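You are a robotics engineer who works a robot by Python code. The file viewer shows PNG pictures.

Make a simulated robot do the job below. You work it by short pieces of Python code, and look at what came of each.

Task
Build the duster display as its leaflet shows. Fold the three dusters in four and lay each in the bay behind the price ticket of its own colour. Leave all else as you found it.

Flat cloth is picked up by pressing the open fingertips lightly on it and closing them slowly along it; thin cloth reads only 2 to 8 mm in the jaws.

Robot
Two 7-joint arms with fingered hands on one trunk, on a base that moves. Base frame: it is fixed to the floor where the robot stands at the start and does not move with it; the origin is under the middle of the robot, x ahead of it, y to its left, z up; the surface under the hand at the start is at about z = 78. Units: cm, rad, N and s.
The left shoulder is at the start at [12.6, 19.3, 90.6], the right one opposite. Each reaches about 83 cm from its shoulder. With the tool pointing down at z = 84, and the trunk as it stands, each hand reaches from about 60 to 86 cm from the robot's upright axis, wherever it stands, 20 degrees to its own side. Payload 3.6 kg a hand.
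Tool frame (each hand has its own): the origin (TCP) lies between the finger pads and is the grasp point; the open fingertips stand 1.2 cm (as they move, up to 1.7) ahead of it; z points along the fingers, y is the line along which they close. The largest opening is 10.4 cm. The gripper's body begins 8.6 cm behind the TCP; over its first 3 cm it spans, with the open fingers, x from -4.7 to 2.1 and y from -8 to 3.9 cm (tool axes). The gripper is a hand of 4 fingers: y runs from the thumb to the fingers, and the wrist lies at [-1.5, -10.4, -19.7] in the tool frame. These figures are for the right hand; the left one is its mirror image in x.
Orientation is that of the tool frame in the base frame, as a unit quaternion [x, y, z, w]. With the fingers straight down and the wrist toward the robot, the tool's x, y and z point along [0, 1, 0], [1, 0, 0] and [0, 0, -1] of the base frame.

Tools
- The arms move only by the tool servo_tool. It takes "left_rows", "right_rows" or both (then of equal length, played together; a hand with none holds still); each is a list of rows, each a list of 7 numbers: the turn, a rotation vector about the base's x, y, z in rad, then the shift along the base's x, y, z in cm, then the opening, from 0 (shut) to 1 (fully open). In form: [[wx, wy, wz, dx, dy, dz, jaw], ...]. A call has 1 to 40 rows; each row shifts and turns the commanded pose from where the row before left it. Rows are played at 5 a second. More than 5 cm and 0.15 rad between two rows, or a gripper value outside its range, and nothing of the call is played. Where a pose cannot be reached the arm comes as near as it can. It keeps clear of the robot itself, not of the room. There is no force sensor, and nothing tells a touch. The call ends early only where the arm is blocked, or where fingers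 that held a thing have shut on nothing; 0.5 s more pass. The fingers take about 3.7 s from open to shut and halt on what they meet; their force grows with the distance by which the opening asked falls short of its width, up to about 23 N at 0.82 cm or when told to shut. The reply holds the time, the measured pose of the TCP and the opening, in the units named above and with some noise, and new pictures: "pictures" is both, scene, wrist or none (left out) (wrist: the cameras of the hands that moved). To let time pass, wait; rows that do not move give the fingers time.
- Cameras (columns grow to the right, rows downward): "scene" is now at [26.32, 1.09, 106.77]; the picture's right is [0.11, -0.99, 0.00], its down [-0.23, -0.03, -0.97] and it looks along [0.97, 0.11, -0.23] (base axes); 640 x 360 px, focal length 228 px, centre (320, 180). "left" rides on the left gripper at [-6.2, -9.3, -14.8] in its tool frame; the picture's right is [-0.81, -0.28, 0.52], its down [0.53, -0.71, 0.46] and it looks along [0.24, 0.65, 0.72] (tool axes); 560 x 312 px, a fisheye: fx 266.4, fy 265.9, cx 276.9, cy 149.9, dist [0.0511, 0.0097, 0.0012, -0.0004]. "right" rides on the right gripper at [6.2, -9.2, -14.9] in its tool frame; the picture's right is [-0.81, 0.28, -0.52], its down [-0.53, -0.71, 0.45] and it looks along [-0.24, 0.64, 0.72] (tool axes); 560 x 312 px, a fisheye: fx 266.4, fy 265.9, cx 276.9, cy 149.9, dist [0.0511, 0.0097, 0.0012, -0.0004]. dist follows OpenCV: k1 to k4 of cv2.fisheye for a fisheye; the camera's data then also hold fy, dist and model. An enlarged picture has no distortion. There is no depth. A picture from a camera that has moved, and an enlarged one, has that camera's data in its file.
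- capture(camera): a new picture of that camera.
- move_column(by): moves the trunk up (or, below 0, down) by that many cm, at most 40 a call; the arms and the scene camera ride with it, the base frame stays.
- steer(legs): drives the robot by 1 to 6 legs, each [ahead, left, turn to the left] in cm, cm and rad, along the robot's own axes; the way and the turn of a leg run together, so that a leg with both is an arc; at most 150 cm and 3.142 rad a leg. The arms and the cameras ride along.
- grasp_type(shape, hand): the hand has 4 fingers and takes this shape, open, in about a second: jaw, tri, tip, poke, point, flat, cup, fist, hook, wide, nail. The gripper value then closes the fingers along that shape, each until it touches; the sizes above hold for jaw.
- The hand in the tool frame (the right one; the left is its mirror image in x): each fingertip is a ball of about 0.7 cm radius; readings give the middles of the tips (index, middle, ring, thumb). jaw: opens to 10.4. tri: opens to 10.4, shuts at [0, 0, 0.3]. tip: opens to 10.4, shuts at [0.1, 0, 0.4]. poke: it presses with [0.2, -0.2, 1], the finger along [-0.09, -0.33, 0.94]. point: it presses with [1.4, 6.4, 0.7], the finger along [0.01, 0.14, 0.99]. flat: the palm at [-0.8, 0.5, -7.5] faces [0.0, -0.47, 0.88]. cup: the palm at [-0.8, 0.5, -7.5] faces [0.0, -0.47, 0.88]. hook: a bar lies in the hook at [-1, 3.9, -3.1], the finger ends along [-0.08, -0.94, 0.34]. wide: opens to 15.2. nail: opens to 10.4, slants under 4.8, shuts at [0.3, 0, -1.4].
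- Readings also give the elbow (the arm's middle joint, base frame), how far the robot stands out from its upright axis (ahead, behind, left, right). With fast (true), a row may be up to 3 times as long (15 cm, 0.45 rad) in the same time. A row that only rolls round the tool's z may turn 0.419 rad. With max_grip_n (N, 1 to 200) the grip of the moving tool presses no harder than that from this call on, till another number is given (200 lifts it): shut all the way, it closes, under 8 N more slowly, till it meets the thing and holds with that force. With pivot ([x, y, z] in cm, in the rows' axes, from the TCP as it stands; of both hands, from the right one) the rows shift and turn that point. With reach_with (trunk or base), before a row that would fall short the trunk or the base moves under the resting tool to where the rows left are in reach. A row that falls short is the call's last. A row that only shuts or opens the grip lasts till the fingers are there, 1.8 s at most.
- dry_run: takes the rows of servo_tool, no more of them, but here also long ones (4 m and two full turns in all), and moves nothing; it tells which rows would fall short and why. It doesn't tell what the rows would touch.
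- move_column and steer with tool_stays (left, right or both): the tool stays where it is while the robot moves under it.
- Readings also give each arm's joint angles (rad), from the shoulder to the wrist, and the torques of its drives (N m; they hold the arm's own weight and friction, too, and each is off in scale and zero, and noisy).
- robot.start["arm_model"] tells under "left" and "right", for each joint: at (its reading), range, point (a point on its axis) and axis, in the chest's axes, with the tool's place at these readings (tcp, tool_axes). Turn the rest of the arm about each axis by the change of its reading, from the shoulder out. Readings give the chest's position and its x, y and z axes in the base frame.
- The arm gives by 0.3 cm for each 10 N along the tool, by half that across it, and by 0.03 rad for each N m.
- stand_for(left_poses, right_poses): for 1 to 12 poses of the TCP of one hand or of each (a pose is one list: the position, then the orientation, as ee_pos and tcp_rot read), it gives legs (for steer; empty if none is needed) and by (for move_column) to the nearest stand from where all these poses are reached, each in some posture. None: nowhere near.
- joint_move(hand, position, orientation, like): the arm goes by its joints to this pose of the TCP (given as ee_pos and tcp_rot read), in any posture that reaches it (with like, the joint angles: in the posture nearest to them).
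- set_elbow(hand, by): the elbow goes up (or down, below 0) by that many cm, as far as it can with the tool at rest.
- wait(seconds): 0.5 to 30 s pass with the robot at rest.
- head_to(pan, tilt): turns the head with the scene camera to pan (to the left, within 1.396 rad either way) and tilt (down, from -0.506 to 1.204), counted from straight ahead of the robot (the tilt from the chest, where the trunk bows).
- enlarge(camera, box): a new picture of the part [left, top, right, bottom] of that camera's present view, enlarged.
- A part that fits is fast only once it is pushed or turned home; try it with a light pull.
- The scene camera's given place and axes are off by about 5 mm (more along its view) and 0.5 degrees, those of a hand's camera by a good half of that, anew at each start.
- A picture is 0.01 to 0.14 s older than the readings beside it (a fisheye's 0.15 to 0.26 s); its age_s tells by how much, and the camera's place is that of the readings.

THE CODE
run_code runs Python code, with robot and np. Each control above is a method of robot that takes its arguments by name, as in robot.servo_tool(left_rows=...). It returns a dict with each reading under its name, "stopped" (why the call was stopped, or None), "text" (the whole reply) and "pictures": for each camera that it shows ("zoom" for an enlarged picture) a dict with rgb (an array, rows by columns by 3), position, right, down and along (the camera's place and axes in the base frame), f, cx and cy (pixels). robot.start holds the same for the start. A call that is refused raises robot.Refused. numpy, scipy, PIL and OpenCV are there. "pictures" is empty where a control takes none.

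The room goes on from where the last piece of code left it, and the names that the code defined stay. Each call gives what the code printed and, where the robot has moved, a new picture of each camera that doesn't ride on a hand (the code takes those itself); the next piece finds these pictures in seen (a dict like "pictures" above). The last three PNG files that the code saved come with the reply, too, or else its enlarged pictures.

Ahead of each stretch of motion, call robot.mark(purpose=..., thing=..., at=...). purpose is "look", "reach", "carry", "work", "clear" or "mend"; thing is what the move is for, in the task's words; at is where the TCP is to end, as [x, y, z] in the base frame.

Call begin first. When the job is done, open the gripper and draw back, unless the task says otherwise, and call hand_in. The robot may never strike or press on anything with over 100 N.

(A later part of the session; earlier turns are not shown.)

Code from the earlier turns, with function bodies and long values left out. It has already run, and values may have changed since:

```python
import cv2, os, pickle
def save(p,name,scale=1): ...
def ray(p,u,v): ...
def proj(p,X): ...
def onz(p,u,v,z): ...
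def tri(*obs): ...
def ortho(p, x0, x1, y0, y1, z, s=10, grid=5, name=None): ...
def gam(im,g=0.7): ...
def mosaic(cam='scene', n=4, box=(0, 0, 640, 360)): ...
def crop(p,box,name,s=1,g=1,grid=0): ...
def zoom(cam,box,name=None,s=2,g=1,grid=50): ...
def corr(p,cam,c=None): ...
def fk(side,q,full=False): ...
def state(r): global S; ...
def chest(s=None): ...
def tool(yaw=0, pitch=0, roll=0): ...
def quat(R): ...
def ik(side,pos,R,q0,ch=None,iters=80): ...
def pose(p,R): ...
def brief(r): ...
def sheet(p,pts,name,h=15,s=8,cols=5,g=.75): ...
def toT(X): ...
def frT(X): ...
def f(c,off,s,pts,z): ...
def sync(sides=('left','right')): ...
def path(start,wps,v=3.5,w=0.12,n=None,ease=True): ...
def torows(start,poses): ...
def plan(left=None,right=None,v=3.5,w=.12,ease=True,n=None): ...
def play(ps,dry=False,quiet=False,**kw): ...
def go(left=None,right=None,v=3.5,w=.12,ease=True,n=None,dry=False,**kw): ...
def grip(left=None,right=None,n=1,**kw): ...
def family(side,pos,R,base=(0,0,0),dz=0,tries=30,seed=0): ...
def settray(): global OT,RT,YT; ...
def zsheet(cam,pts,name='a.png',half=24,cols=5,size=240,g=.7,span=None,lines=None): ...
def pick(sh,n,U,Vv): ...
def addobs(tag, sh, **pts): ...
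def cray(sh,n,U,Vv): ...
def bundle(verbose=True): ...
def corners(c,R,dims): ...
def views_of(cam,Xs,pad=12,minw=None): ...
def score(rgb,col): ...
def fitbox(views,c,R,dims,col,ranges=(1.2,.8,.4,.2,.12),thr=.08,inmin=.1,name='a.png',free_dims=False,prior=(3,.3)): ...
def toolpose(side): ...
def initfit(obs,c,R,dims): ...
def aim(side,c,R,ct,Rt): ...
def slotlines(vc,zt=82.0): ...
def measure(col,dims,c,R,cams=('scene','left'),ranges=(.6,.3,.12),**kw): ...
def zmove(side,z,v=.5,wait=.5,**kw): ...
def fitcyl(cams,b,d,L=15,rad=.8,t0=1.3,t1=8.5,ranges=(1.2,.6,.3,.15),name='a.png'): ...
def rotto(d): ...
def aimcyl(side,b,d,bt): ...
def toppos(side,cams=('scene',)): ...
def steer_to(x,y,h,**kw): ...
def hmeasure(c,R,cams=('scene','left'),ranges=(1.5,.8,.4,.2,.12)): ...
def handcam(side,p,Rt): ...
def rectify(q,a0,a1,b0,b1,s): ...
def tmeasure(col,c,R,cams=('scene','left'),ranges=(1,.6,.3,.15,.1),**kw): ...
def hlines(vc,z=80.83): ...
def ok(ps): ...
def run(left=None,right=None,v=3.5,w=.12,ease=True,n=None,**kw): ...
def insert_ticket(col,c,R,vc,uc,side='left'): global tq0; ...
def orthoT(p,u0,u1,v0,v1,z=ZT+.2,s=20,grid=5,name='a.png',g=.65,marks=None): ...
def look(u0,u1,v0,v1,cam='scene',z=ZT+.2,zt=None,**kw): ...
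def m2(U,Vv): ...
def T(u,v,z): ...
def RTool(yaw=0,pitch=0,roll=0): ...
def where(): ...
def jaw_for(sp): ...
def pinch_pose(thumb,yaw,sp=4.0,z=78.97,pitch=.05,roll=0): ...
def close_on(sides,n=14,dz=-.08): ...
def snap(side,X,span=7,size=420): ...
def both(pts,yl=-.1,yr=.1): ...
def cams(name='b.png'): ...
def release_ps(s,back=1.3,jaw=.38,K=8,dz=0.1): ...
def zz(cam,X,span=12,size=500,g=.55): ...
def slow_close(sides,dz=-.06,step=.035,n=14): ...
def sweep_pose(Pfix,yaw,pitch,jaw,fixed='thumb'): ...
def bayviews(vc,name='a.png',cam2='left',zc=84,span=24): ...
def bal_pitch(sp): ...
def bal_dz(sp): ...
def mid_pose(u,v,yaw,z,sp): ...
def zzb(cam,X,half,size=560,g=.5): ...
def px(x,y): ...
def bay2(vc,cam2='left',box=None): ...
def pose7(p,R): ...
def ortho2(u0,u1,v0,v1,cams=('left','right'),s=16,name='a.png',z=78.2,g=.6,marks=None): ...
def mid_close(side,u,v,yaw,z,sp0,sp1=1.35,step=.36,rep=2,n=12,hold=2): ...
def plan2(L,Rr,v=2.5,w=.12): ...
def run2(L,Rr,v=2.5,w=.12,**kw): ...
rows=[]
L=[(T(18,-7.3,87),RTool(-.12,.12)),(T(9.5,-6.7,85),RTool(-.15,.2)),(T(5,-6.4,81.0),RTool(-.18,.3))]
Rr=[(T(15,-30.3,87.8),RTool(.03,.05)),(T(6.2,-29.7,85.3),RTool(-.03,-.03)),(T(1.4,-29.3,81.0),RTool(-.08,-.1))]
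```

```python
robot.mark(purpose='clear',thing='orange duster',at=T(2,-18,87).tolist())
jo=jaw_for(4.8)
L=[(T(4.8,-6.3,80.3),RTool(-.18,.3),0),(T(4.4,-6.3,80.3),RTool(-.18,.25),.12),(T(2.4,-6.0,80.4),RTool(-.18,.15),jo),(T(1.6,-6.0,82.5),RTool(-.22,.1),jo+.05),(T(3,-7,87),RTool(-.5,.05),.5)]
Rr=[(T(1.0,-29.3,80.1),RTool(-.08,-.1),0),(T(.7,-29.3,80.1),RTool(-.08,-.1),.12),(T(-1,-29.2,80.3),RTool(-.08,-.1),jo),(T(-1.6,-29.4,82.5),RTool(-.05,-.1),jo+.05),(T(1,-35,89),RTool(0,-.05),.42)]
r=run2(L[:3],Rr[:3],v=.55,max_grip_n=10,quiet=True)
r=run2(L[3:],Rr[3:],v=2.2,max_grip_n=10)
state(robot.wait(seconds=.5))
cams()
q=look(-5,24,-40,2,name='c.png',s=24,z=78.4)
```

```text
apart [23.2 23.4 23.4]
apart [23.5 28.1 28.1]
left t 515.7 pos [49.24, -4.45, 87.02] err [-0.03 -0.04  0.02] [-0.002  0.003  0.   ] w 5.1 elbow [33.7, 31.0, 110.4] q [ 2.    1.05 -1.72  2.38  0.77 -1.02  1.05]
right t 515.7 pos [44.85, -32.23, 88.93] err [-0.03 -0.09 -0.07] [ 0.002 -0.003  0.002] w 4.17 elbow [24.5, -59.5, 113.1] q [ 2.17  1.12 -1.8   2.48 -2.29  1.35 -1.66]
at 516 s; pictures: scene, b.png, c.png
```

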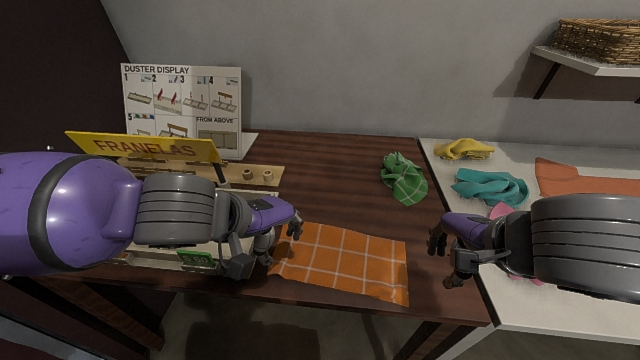

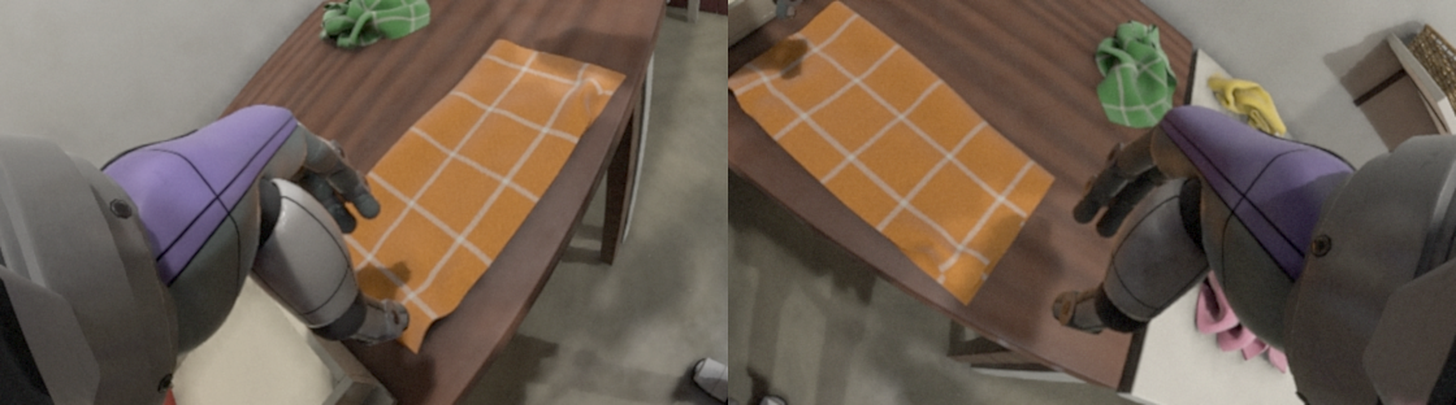

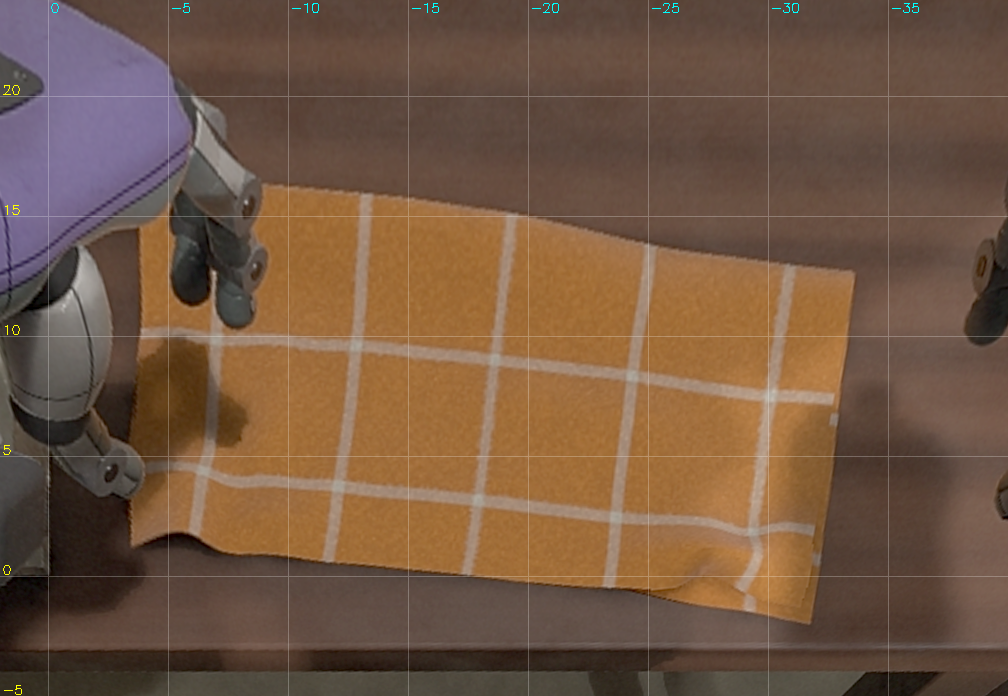

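```python
def bal_pitch(sp): return float(np.interp(sp,[1.4,2,3,4.5,6,7.5,9],[.07,.07,.055,.035,.018,.012,.01]))
um,vm,ym=7.9,-18.45,-np.pi/2-.12
robot.mark(purpose='reach',thing='orange duster (middle line)',at=T(um,vm,79.2).tolist())
j=jaw_for(7.5)
r=run(left=[(T(6.5,-14.5,85.5),RTool(-1.35,.02),j),mid_pose(um,vm,ym,82,7.5),mid_pose(um,vm,ym,79.7,7.5)],right=[(T(8,-41,92),RTool(0,0),.42)],v=2.5,w=.14,quiet=True)
tq0=np.array(S['left_joint torques'])
r=run(left=[mid_pose(um,vm,ym,79.15,7.5)],v=.3)
robot.mark(purpose='work',thing='orange duster (pinch at the middle line)',at=T(um,vm,79.2).tolist())
r=mid_close('left',um,vm,ym,79.15,7.5,4.26,hold=1)
q=look(-5,24,-40,2,name='c.png',s=24,z=78.4)
save(np.hstack([zz(c,T(um-2,vm,78.5),14) for c in('scene','left','right')]),'a.png')
```

```text
left t 519.7 pos [53.16, -16.24, 79.3] err [-0.01 -0.    0.15] [-0.    -0.001 -0.001] w 6.05 elbow [42.4, 17.9, 106.3] q [ 1.9   0.53 -1.7   1.55  1.9  -0.84 -0.89]
left t 523.6 pos [53.11, -16.21, 79.15] err [-0.06  0.03 -0.01] [-0.002  0.002 -0.001] w 2.32 elbow [42.2, 18.3, 105.8] q [ 1.88  0.55 -1.68  1.54  1.92 -0.84 -0.93]
[[-0.81, 1.73, 0.27], [0.9, 1.71, 0.24], [2.57, -0.63, -6.21], [-0.06, -1.0, 0.11]]
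at 524 s; pictures: scene, c.png, a.png
```

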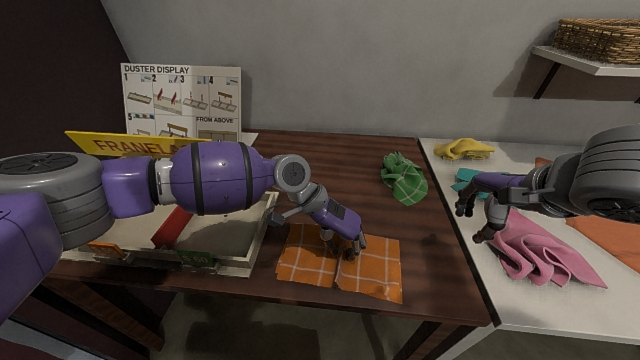

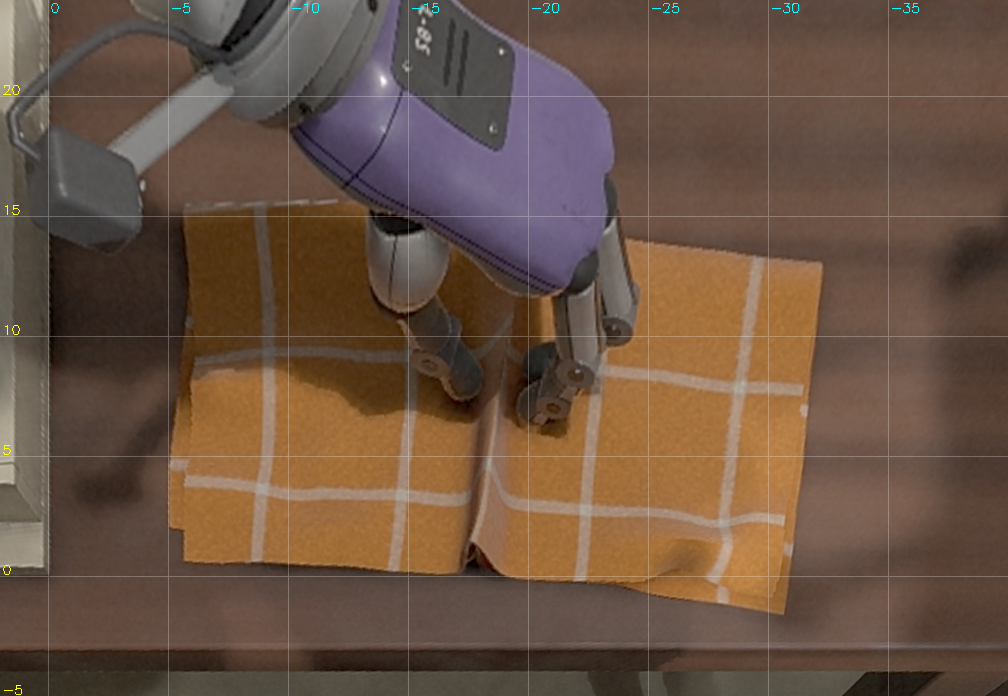

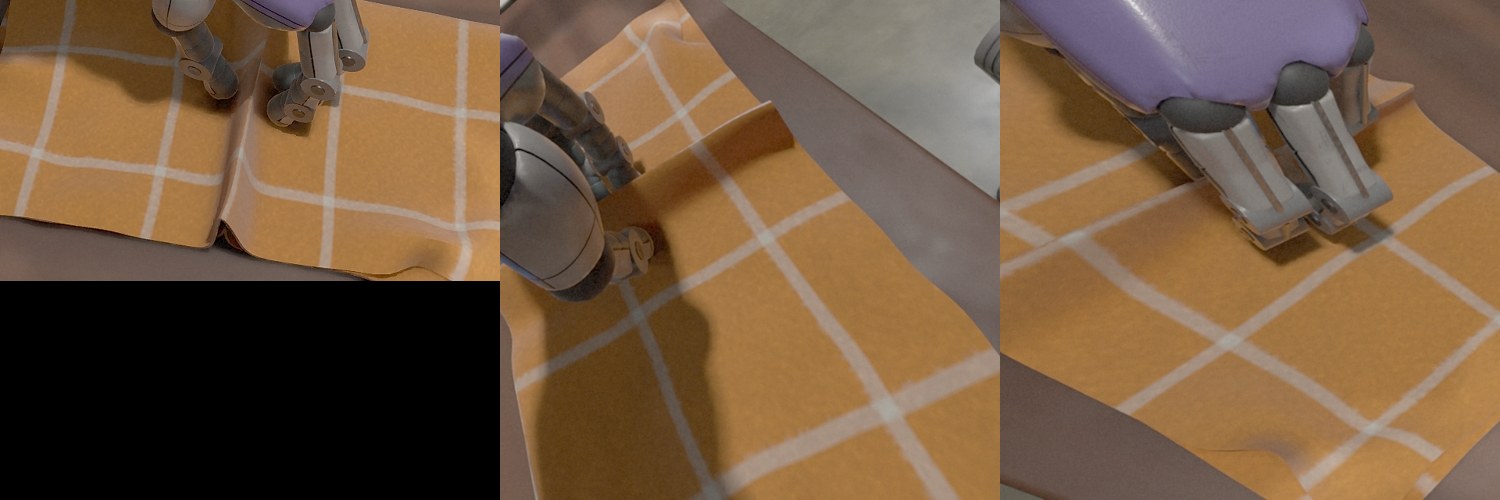

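```python
ps=[mid_pose(um,vm,ym,79.1,sp) for sp in(2.9,2.5,2.1,1.7,1.35,1.35,1.35)]
ps=[(p,RTool(ym,.05),jj) for p,R,jj in ps]
r=play({'left':ps},max_grip_n=12); print(S['left_fingertips'])
if S['left_gripper_width']>.3:
    robot.mark(purpose='carry',thing='orange duster',at=T(um,vm,86).tolist())
    r=run(left=[(T(um,vm,86),RTool(ym,0.02))],v=1.3,max_grip_n=12)
    state(robot.wait(seconds=.5))
save(np.hstack([zz(c,T(um-2,vm,81),22) for c in('scene','left','right')]),'a.png')
```

```text
left t 525.6 pos [53.12, -16.23, 79.14] err [-0.05  0.01  0.14] [ 0.002  0.001 -0.001] w 1.15 elbow [42.1, 18.4, 105.6] q [ 1.87  0.55 -1.68  1.54  1.93 -0.84 -0.94]
[[-0.76, 1.02, 0.28], [0.89, 1.12, 0.2], [2.51, -0.54, -6.56], [-0.11, -0.46, -0.02]]
left t 527.6 pos [53.16, -16.24, 86.01] err [-0.01 -0.    0.01] [-0.006  0.005 -0.001] w 0.98 elbow [42.5, 18.9, 109.5] q [ 2.    0.57 -1.65  1.62  1.95 -0.93 -0.82]
at 528 s; pictures: scene, a.png
```

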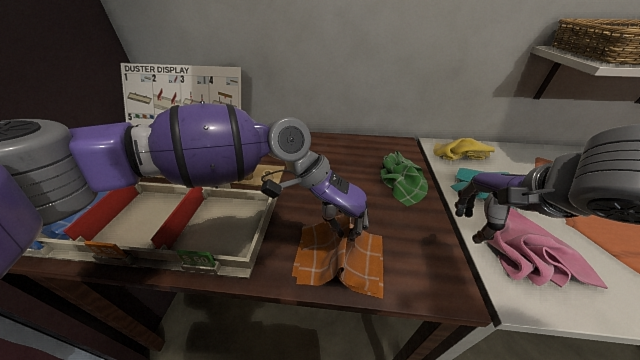

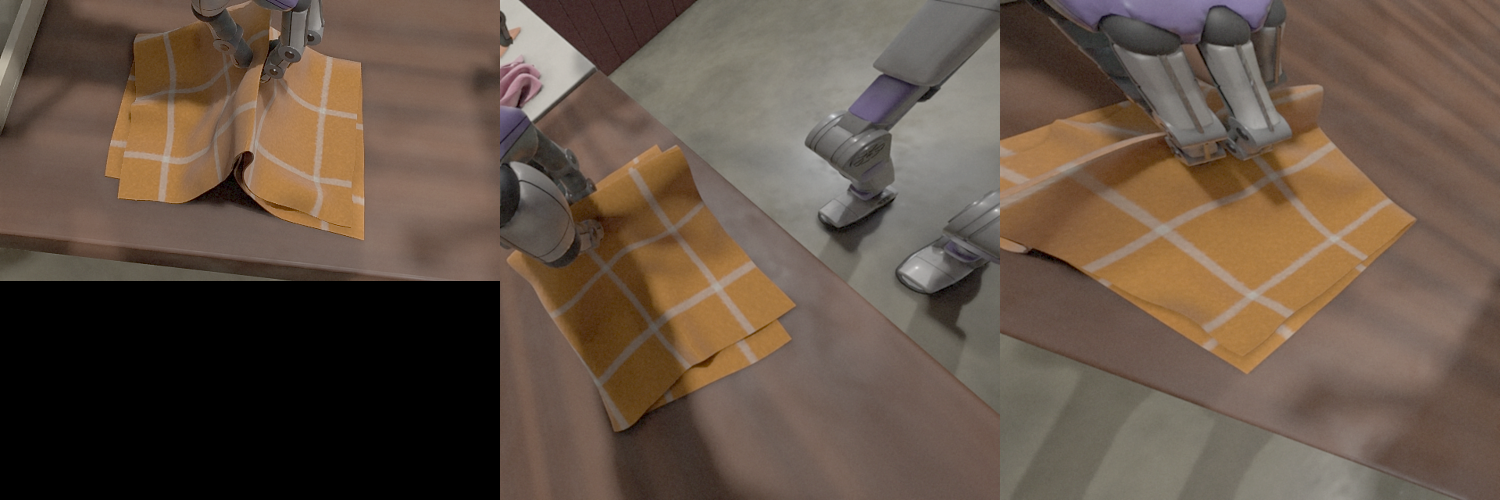

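```python
robot.mark(purpose='carry',thing='orange duster',at=T(8.5,29.9,96).tolist())
W=[(T(8,-18,95),RTool(ym+.1,0)),(T(9,-8,100.5),RTool(-1.0,-.05)),(T(9.5,10,102),RTool(-.4,-.2)),(T(9,27,101.5),RTool(.05,-.35)),(T(8.7,29.9,96),RTool(.12,-.4))]
r=run(left=W,v=3.0,w=.11,max_grip_n=12)
r=robot.head_to(pan=.7,tilt=.8); state(r)
a,b=bayviews(29.9,zc=89)
```

```text
left t 534.2 pos [58.07, 31.82, 95.97] err [-0.03 -0.05 -0.03] [-0.002 -0.004 -0.004] w 0.98 elbow [27.2, 35.0, 116.1] q [ 2.48  1.29 -1.88  1.37  1.62 -1.39  0.19]
at 536 s; pictures: scene, a.png
```

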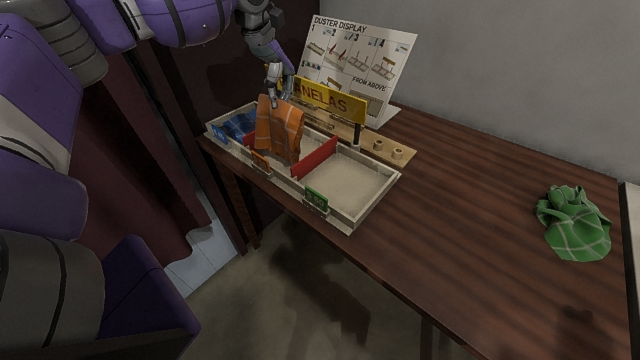

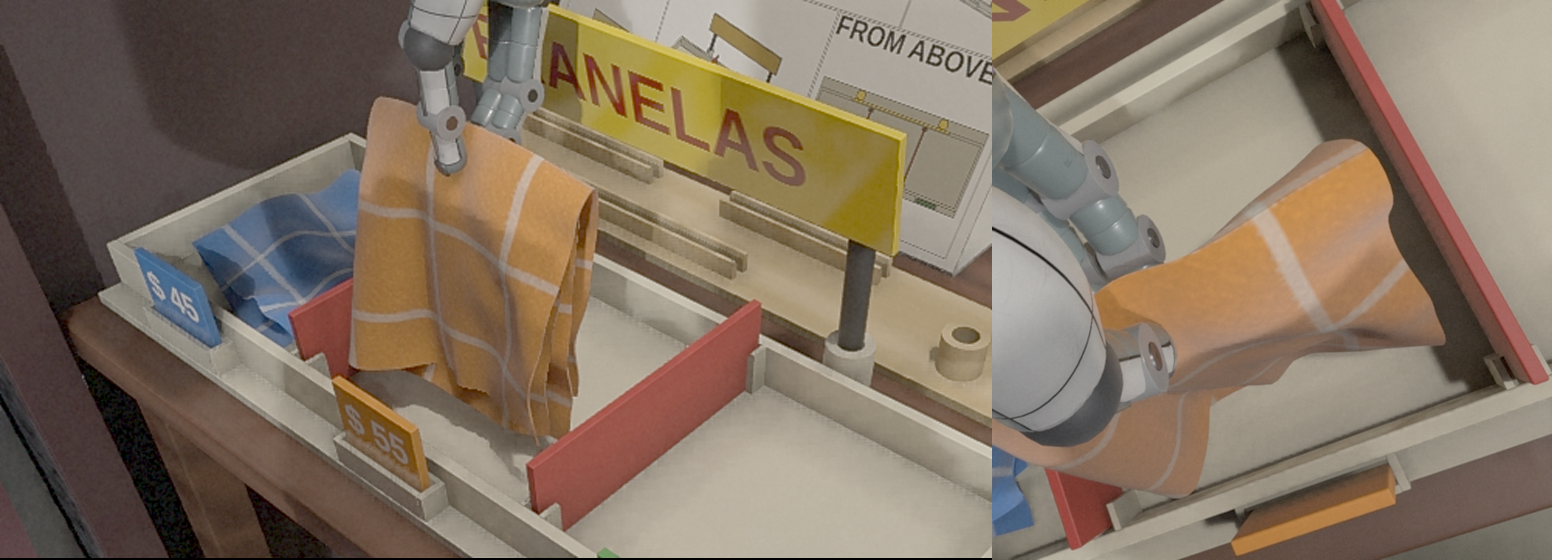

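```python
vc=29.9
robot.mark(purpose='carry',thing='orange duster',at=T(17.7,vc,80.9).tolist())
W=[(T(8.3,vc,93),RTool(.12,-.4)),(T(9.6,vc,91.3),RTool(.12,-.4)),(T(12.3,vc,89.8),RTool(.07,-.32)),(T(12.9,vc,87.2),RTool(.03,-.27)),(T(15.2,vc,84.5),RTool(0,-.1)),(T(17.0,vc,82.3),RTool(0,.05)),(T(17.7,vc,80.9),RTool(0,.08))]
r=run(left=W,v=1.2,max_grip_n=12)
state(robot.wait(seconds=.5))
a,b=bay2(vc)
```

```text
left t 540.1 pos [67.02, 31.09, 80.92] err [-0.05 -0.01  0.02] [-0.002  0.004 -0.004] w 0.95 elbow [28.8, 34.4, 111.3] q [ 2.09  1.24 -1.99  1.31  1.61 -0.43  0.1 ]
at 541 s; pictures: scene, a.png, b.png
```

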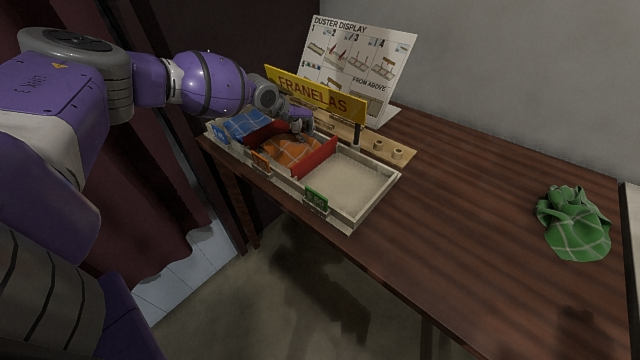

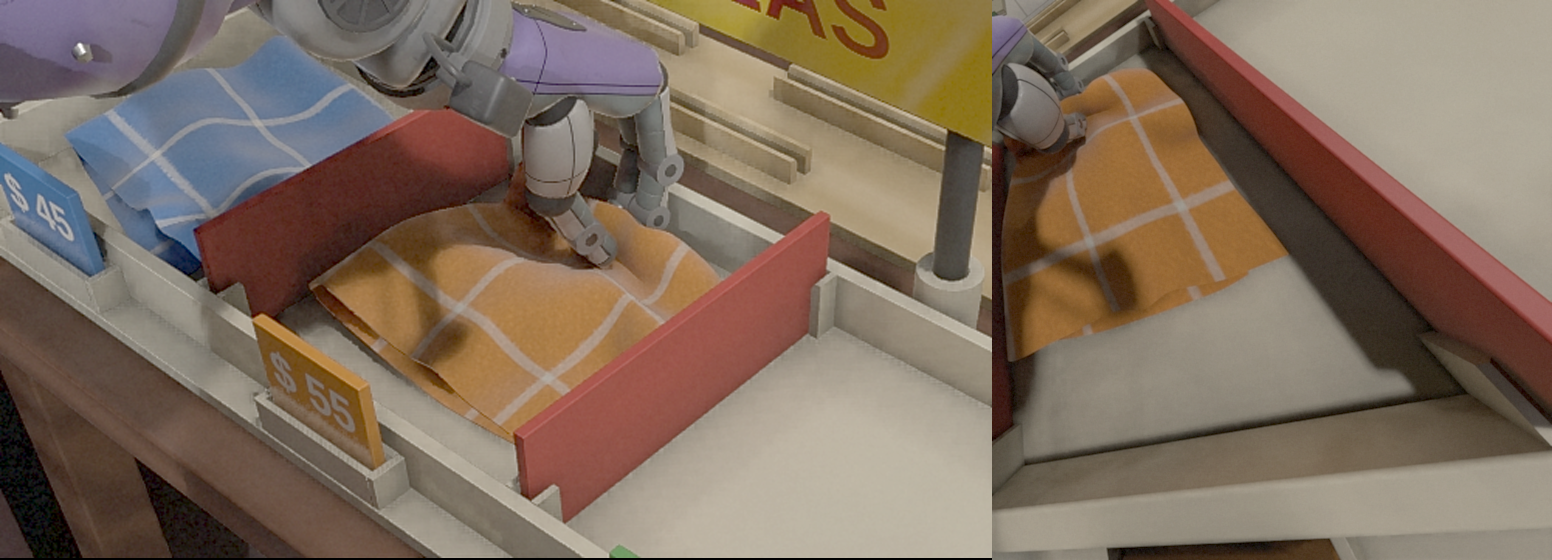

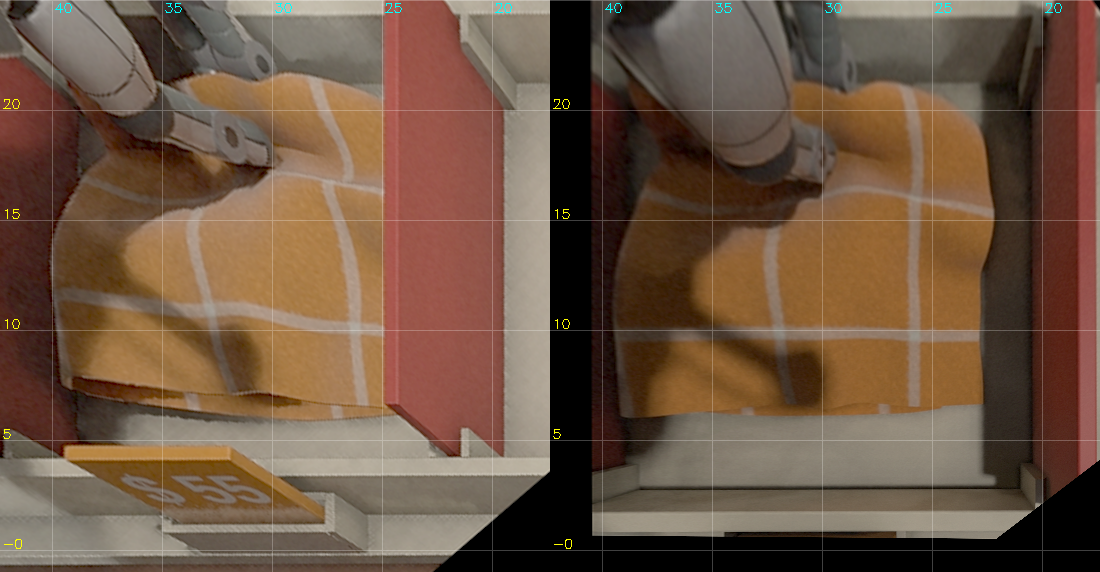

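```python
for n,pa,pb in[('near-left crossing',(458,309),(1088,243)),('near-right crossing',(548,379),(1181,205)),('far-right crossing',(631,296),(1137,113)),('crease corner',(311,284),(1008,361))]:
    X,e=tri((a,pa[0]/1.55,pa[1]/1.55),(b,pb[0]-992,pb[1])); print(n,toT(X),e)
za=views_of('scene',frT([[u,v,z] for u in(5,14) for v in(28,39) for z in(79,82)]),pad=0)[0]
zb=views_of('scene',frT([[u,v,z] for u in(5,14) for v in(48,59) for z in(79,82)]),pad=0)[0]
save(np.vstack([cv2.resize(gam(z['rgb'],.45),None,fx=1.5,fy=1.5,interpolation=cv2.INTER_CUBIC) for z in(za,zb)]),'a.png')
```

```text
near-left crossing [ 9.6  31.29 81.05] [0.01, 0.01]
near-right crossing [ 9.67 25.75 80.03] [0.03, 0.03]
far-right crossing [14.58 25.19 82.02] [0.11, 0.11]
crease corner [ 6.24 37.28 81.43] [0.03, 0.03]
at 541 s; pictures: a.png
```

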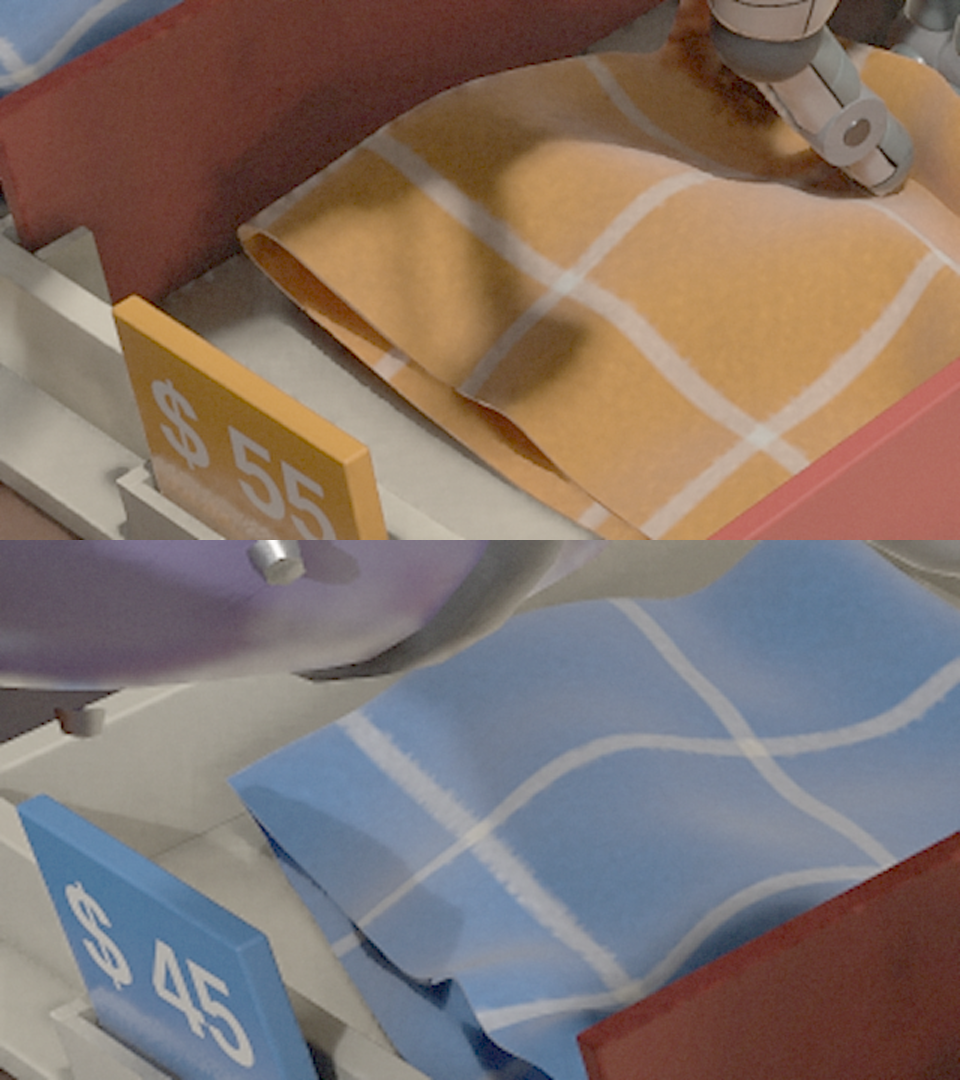

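```python
h=np.pi/2
Wa=[(T(14.5,vc,86),RTool(0,0)),(T(11.5,vc,94),RTool(.1,0)),(T(10,27,101),RTool(.6,0)),(T(10,15,101),RTool(h-.2,0,-.1)),(T(11,14,94.5),RTool(h,0,-.1))]
Wb=[(T(11.3,22,92),RTool(h,0,-.1)),(T(11.3,28,88.5),RTool(h,0,-.1)),(T(11.3,33,84.5),RTool(h,0,-.1)),(T(11.3,35,81),RTool(h,0.05,-.05))]
print(ok(plan(left=Wa+Wb,v=2.5)))
for p_,R_ in [Wa[-1],Wb[1],Wb[-1]]:
    r=robot.stand_for(left_poses=[pose7(p_,R_)]); print(r['text'])
```

```text
True
legs: []
by: 0.0
legs: []
by: 0.0
legs: []
by: -10.0
at 541 s; pictures: scene
```

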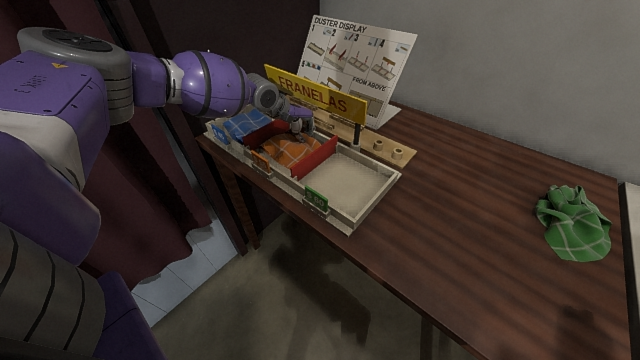

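```python
robot.mark(purpose='mend',thing='orange duster (bunched lower half)',at=T(11,14,94.5).tolist())
r=run(left=Wa,v=2.3,w=.12,max_grip_n=12)
state(robot.wait(seconds=.5))
X=np.array(S['left_ee_pos'])-[0,0,7]
save(np.hstack([zzb(c,X,(8,8,8),size=640,g=.5)[0] for c in('scene','left')]),'a.png')
```

```text
left t 546.1 pos [59.0, 15.87, 94.48] err [-0.03  0.04 -0.02] [ 0.004 -0.    -0.   ] w 0.92 elbow [36.5, 27.7, 118.7] q [ 2.44  0.89 -1.96  1.85  1.26 -1.85  2.48]
at 547 s; pictures: scene, a.png
```

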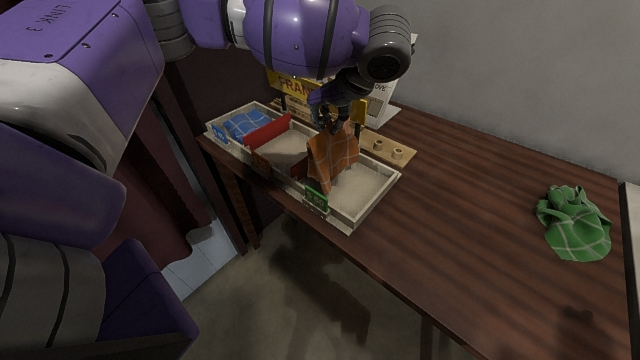

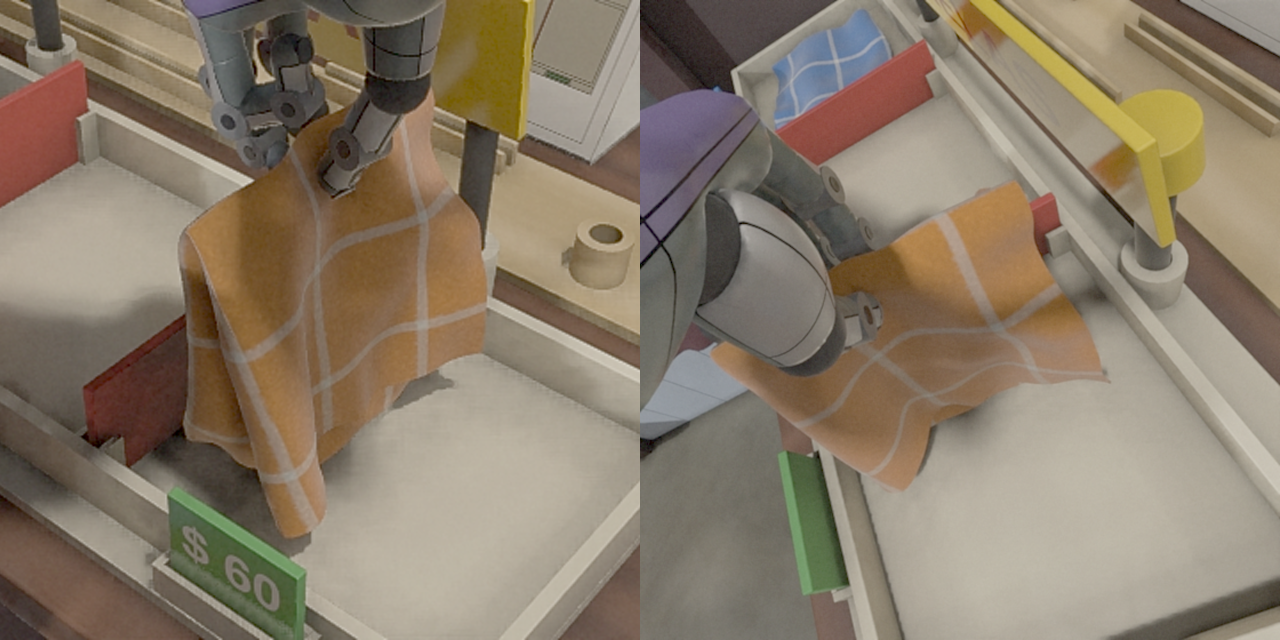

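```python
robot.mark(purpose='carry',thing='orange duster',at=T(11.6,35,81).tolist())
Wb=[(T(11.4,22,92.5),RTool(h,-.1,-.1)),(T(11.5,28,89),RTool(h,-.1,-.1)),(T(11.6,32.5,85.5),RTool(h,0,-.08)),(T(11.6,35,83),RTool(h,0.05,-.05)),(T(11.6,35.2,81),RTool(h,0.08,-.03))]
r=run(left=Wb,v=1.5,max_grip_n=12)
state(robot.wait(seconds=.5))
a,b=bay2(vc)
```

```text
left t 552.1 pos [61.45, 36.78, 81.1] err [ 0.   -0.12  0.1 ] [ 0.003 -0.009 -0.003] w 0.9 elbow [32.9, 31.7, 112.3] q [ 2.18  1.08 -2.1   1.4   0.97 -1.38  2.11]
at 553 s; pictures: scene, a.png, b.png
```

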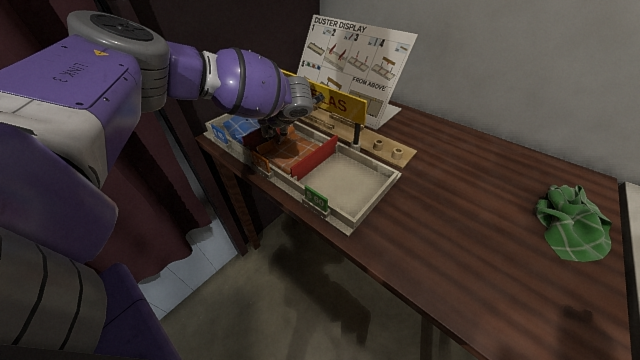

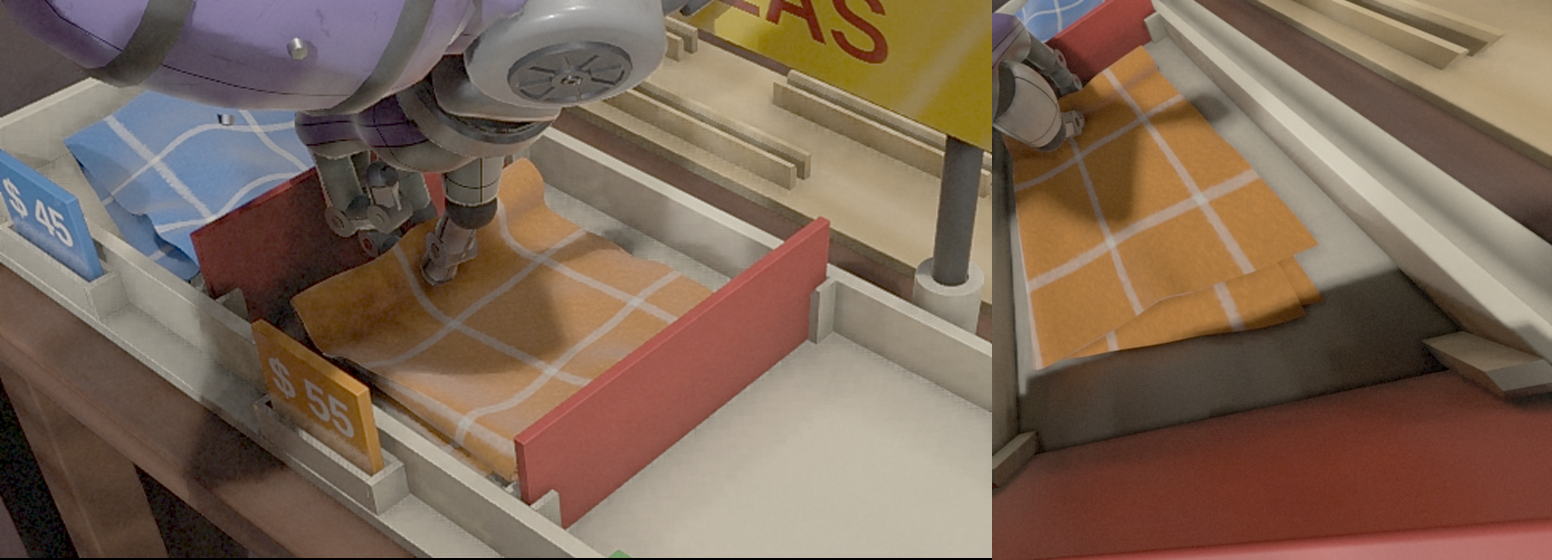

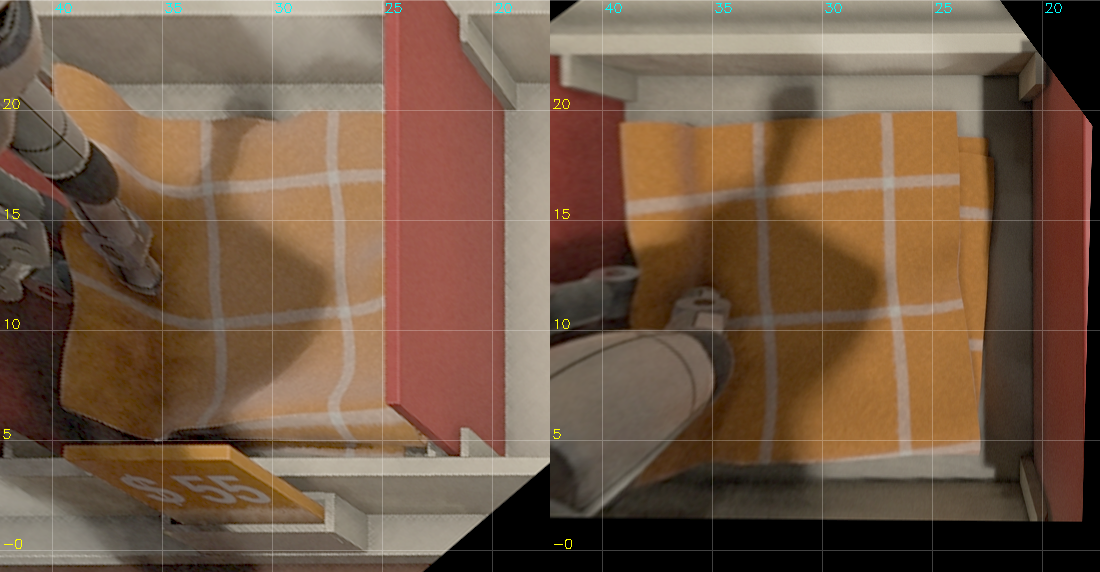

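```python
robot.mark(purpose='clear',thing='orange duster',at=T(9,32,91).tolist())
ps=[(T(11.6,35.2-.12*k,81+.12*k),RTool(h,.08,-.03),.19*k/4) for k in range(1,5)]
r=play({'left':ps},quiet=True)
r=run(left=[(T(11.5,34.6,84),RTool(h,.08,-.05),.2),(T(10.5,33.5,88),RTool(1.2,.1,-.05),.25),(T(8,33,91),RTool(.4,.2,0),.3)],v=2.0,w=.14)
state(robot.wait(seconds=.5))
a,b=bay2(vc)
```

```text
left t 556.7 pos [57.65, 34.99, 91.03] err [-0.02 -0.02  0.03] [-0.003 -0.001  0.002] w 2.94 elbow [15.5, 38.1, 110.8] q [ 2.5   1.7  -2.06  1.92  0.87 -0.86  0.89]
at 557 s; pictures: scene, a.png, b.png
```

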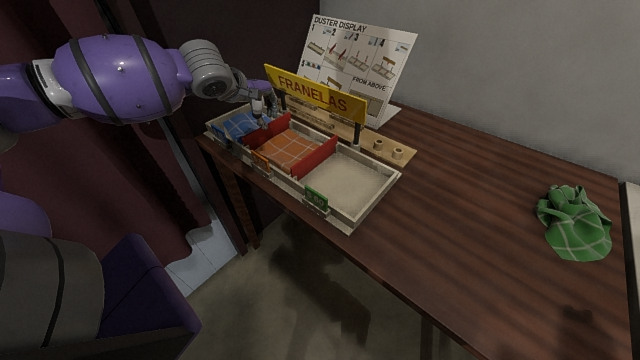

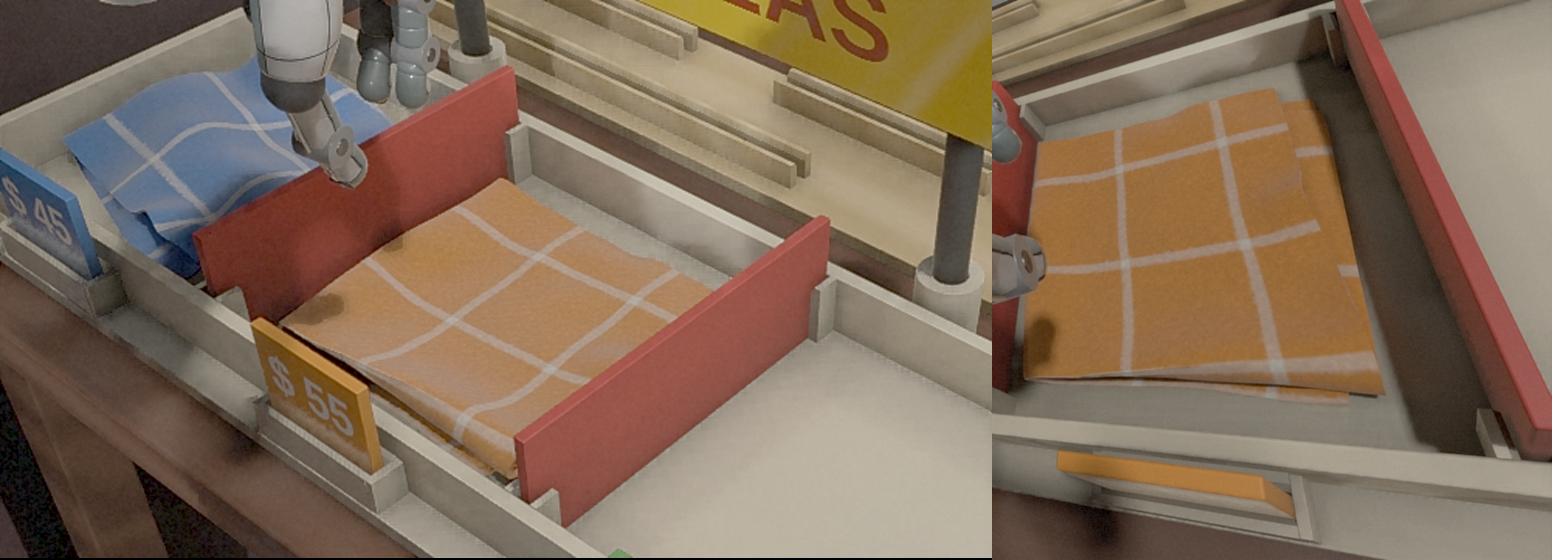

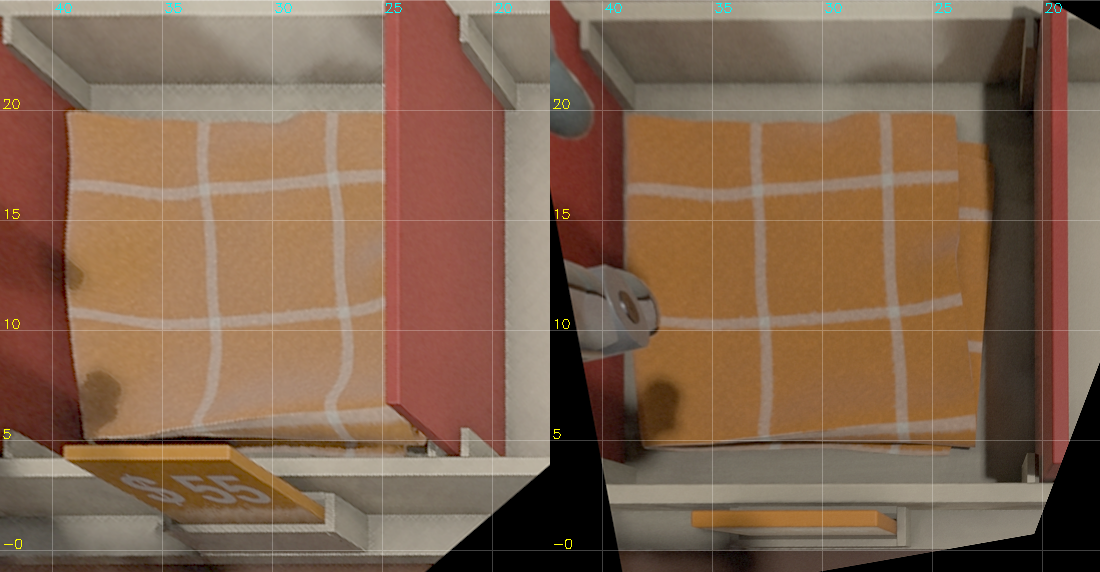

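```python
robot.mark(purpose='work',thing='blue duster (smooth the wave)',at=T(11,50.5,80.7).tolist())
Rp=RTool(1.4,0.0,-.12); j8=jaw_for(8.0)
Wd=[(T(10,45,90),RTool(1.0,.1,-.08),j8),(T(11.4,50.6,85),Rp,j8)]
We=[(T(11.4,50.6,82.6),Rp,j8),(T(10.8,50.6,80.85),Rp,j8),(T(9.8,50.8,80.75),Rp,j8)]
Wf=[(T(9.7,50.8,83),Rp,j8),(T(9,47,90),RTool(1.1,.1,-.08),.5),(T(8,36,92),RTool(.5,.15,0),.42)]
print(ok(plan(left=Wd+We+Wf,v=2)))
r=run(left=Wd,v=2.5,w=.14,quiet=True)
state(robot.wait(seconds=.5))
a,b=bay2(49.5)
```

```text
True
at 560 s; pictures: scene, a.png, b.png
```

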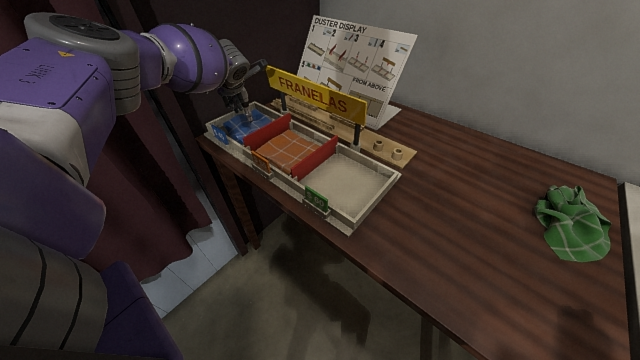

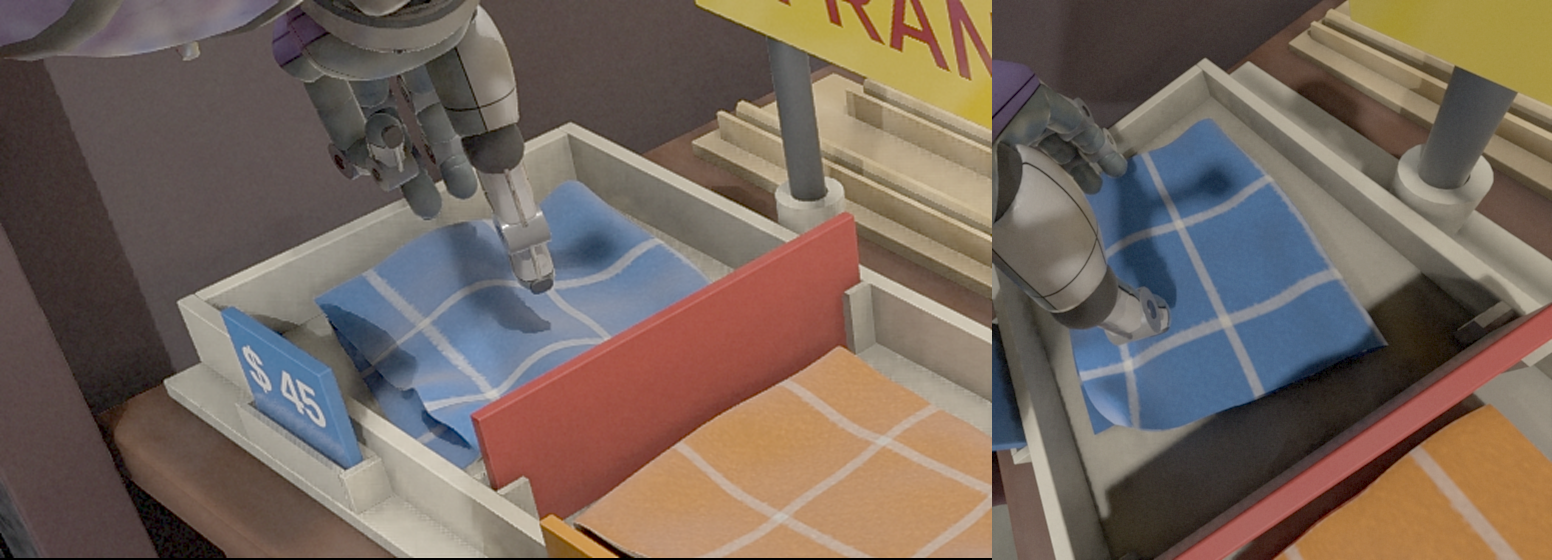

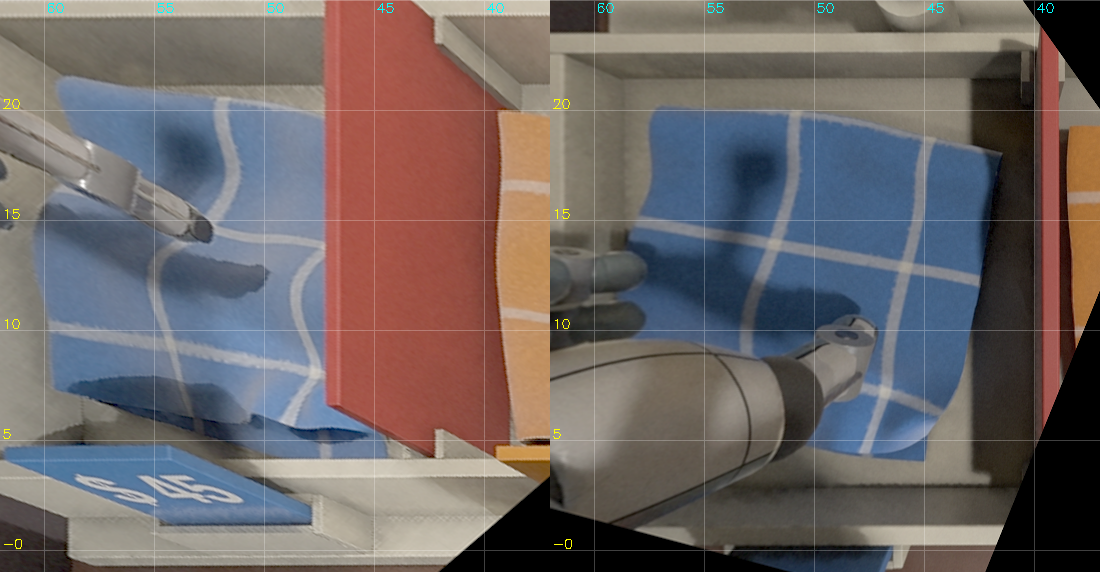

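```python
We=[(T(10.9,50.6,82.6),Rp,j8),(T(10.5,50.6,81.2),Rp,j8),(T(10.1,50.7,80.7),Rp,j8)]
r=run(left=We,v=.8)
robot.mark(purpose='clear',thing='blue duster',at=T(9,44,91).tolist())
r=run(left=[(T(10.1,50.7,83),Rp,j8),(T(9,44,91),RTool(.9,.15,-.05),.45)],v=2.2,w=.14,quiet=True)
state(robot.wait(seconds=.5))
a,b=bay2(49.5)
```

```text
left t 562.2 pos [61.25, 52.46, 80.83] err [-0.03 -0.01  0.13] [ 0.001 -0.003 -0.003] w 6.75 elbow [29.8, 33.8, 111.2] q [ 2.09  1.2  -2.08  0.92  1.21 -0.83  1.49]
at 565 s; pictures: scene, a.png, b.png
```

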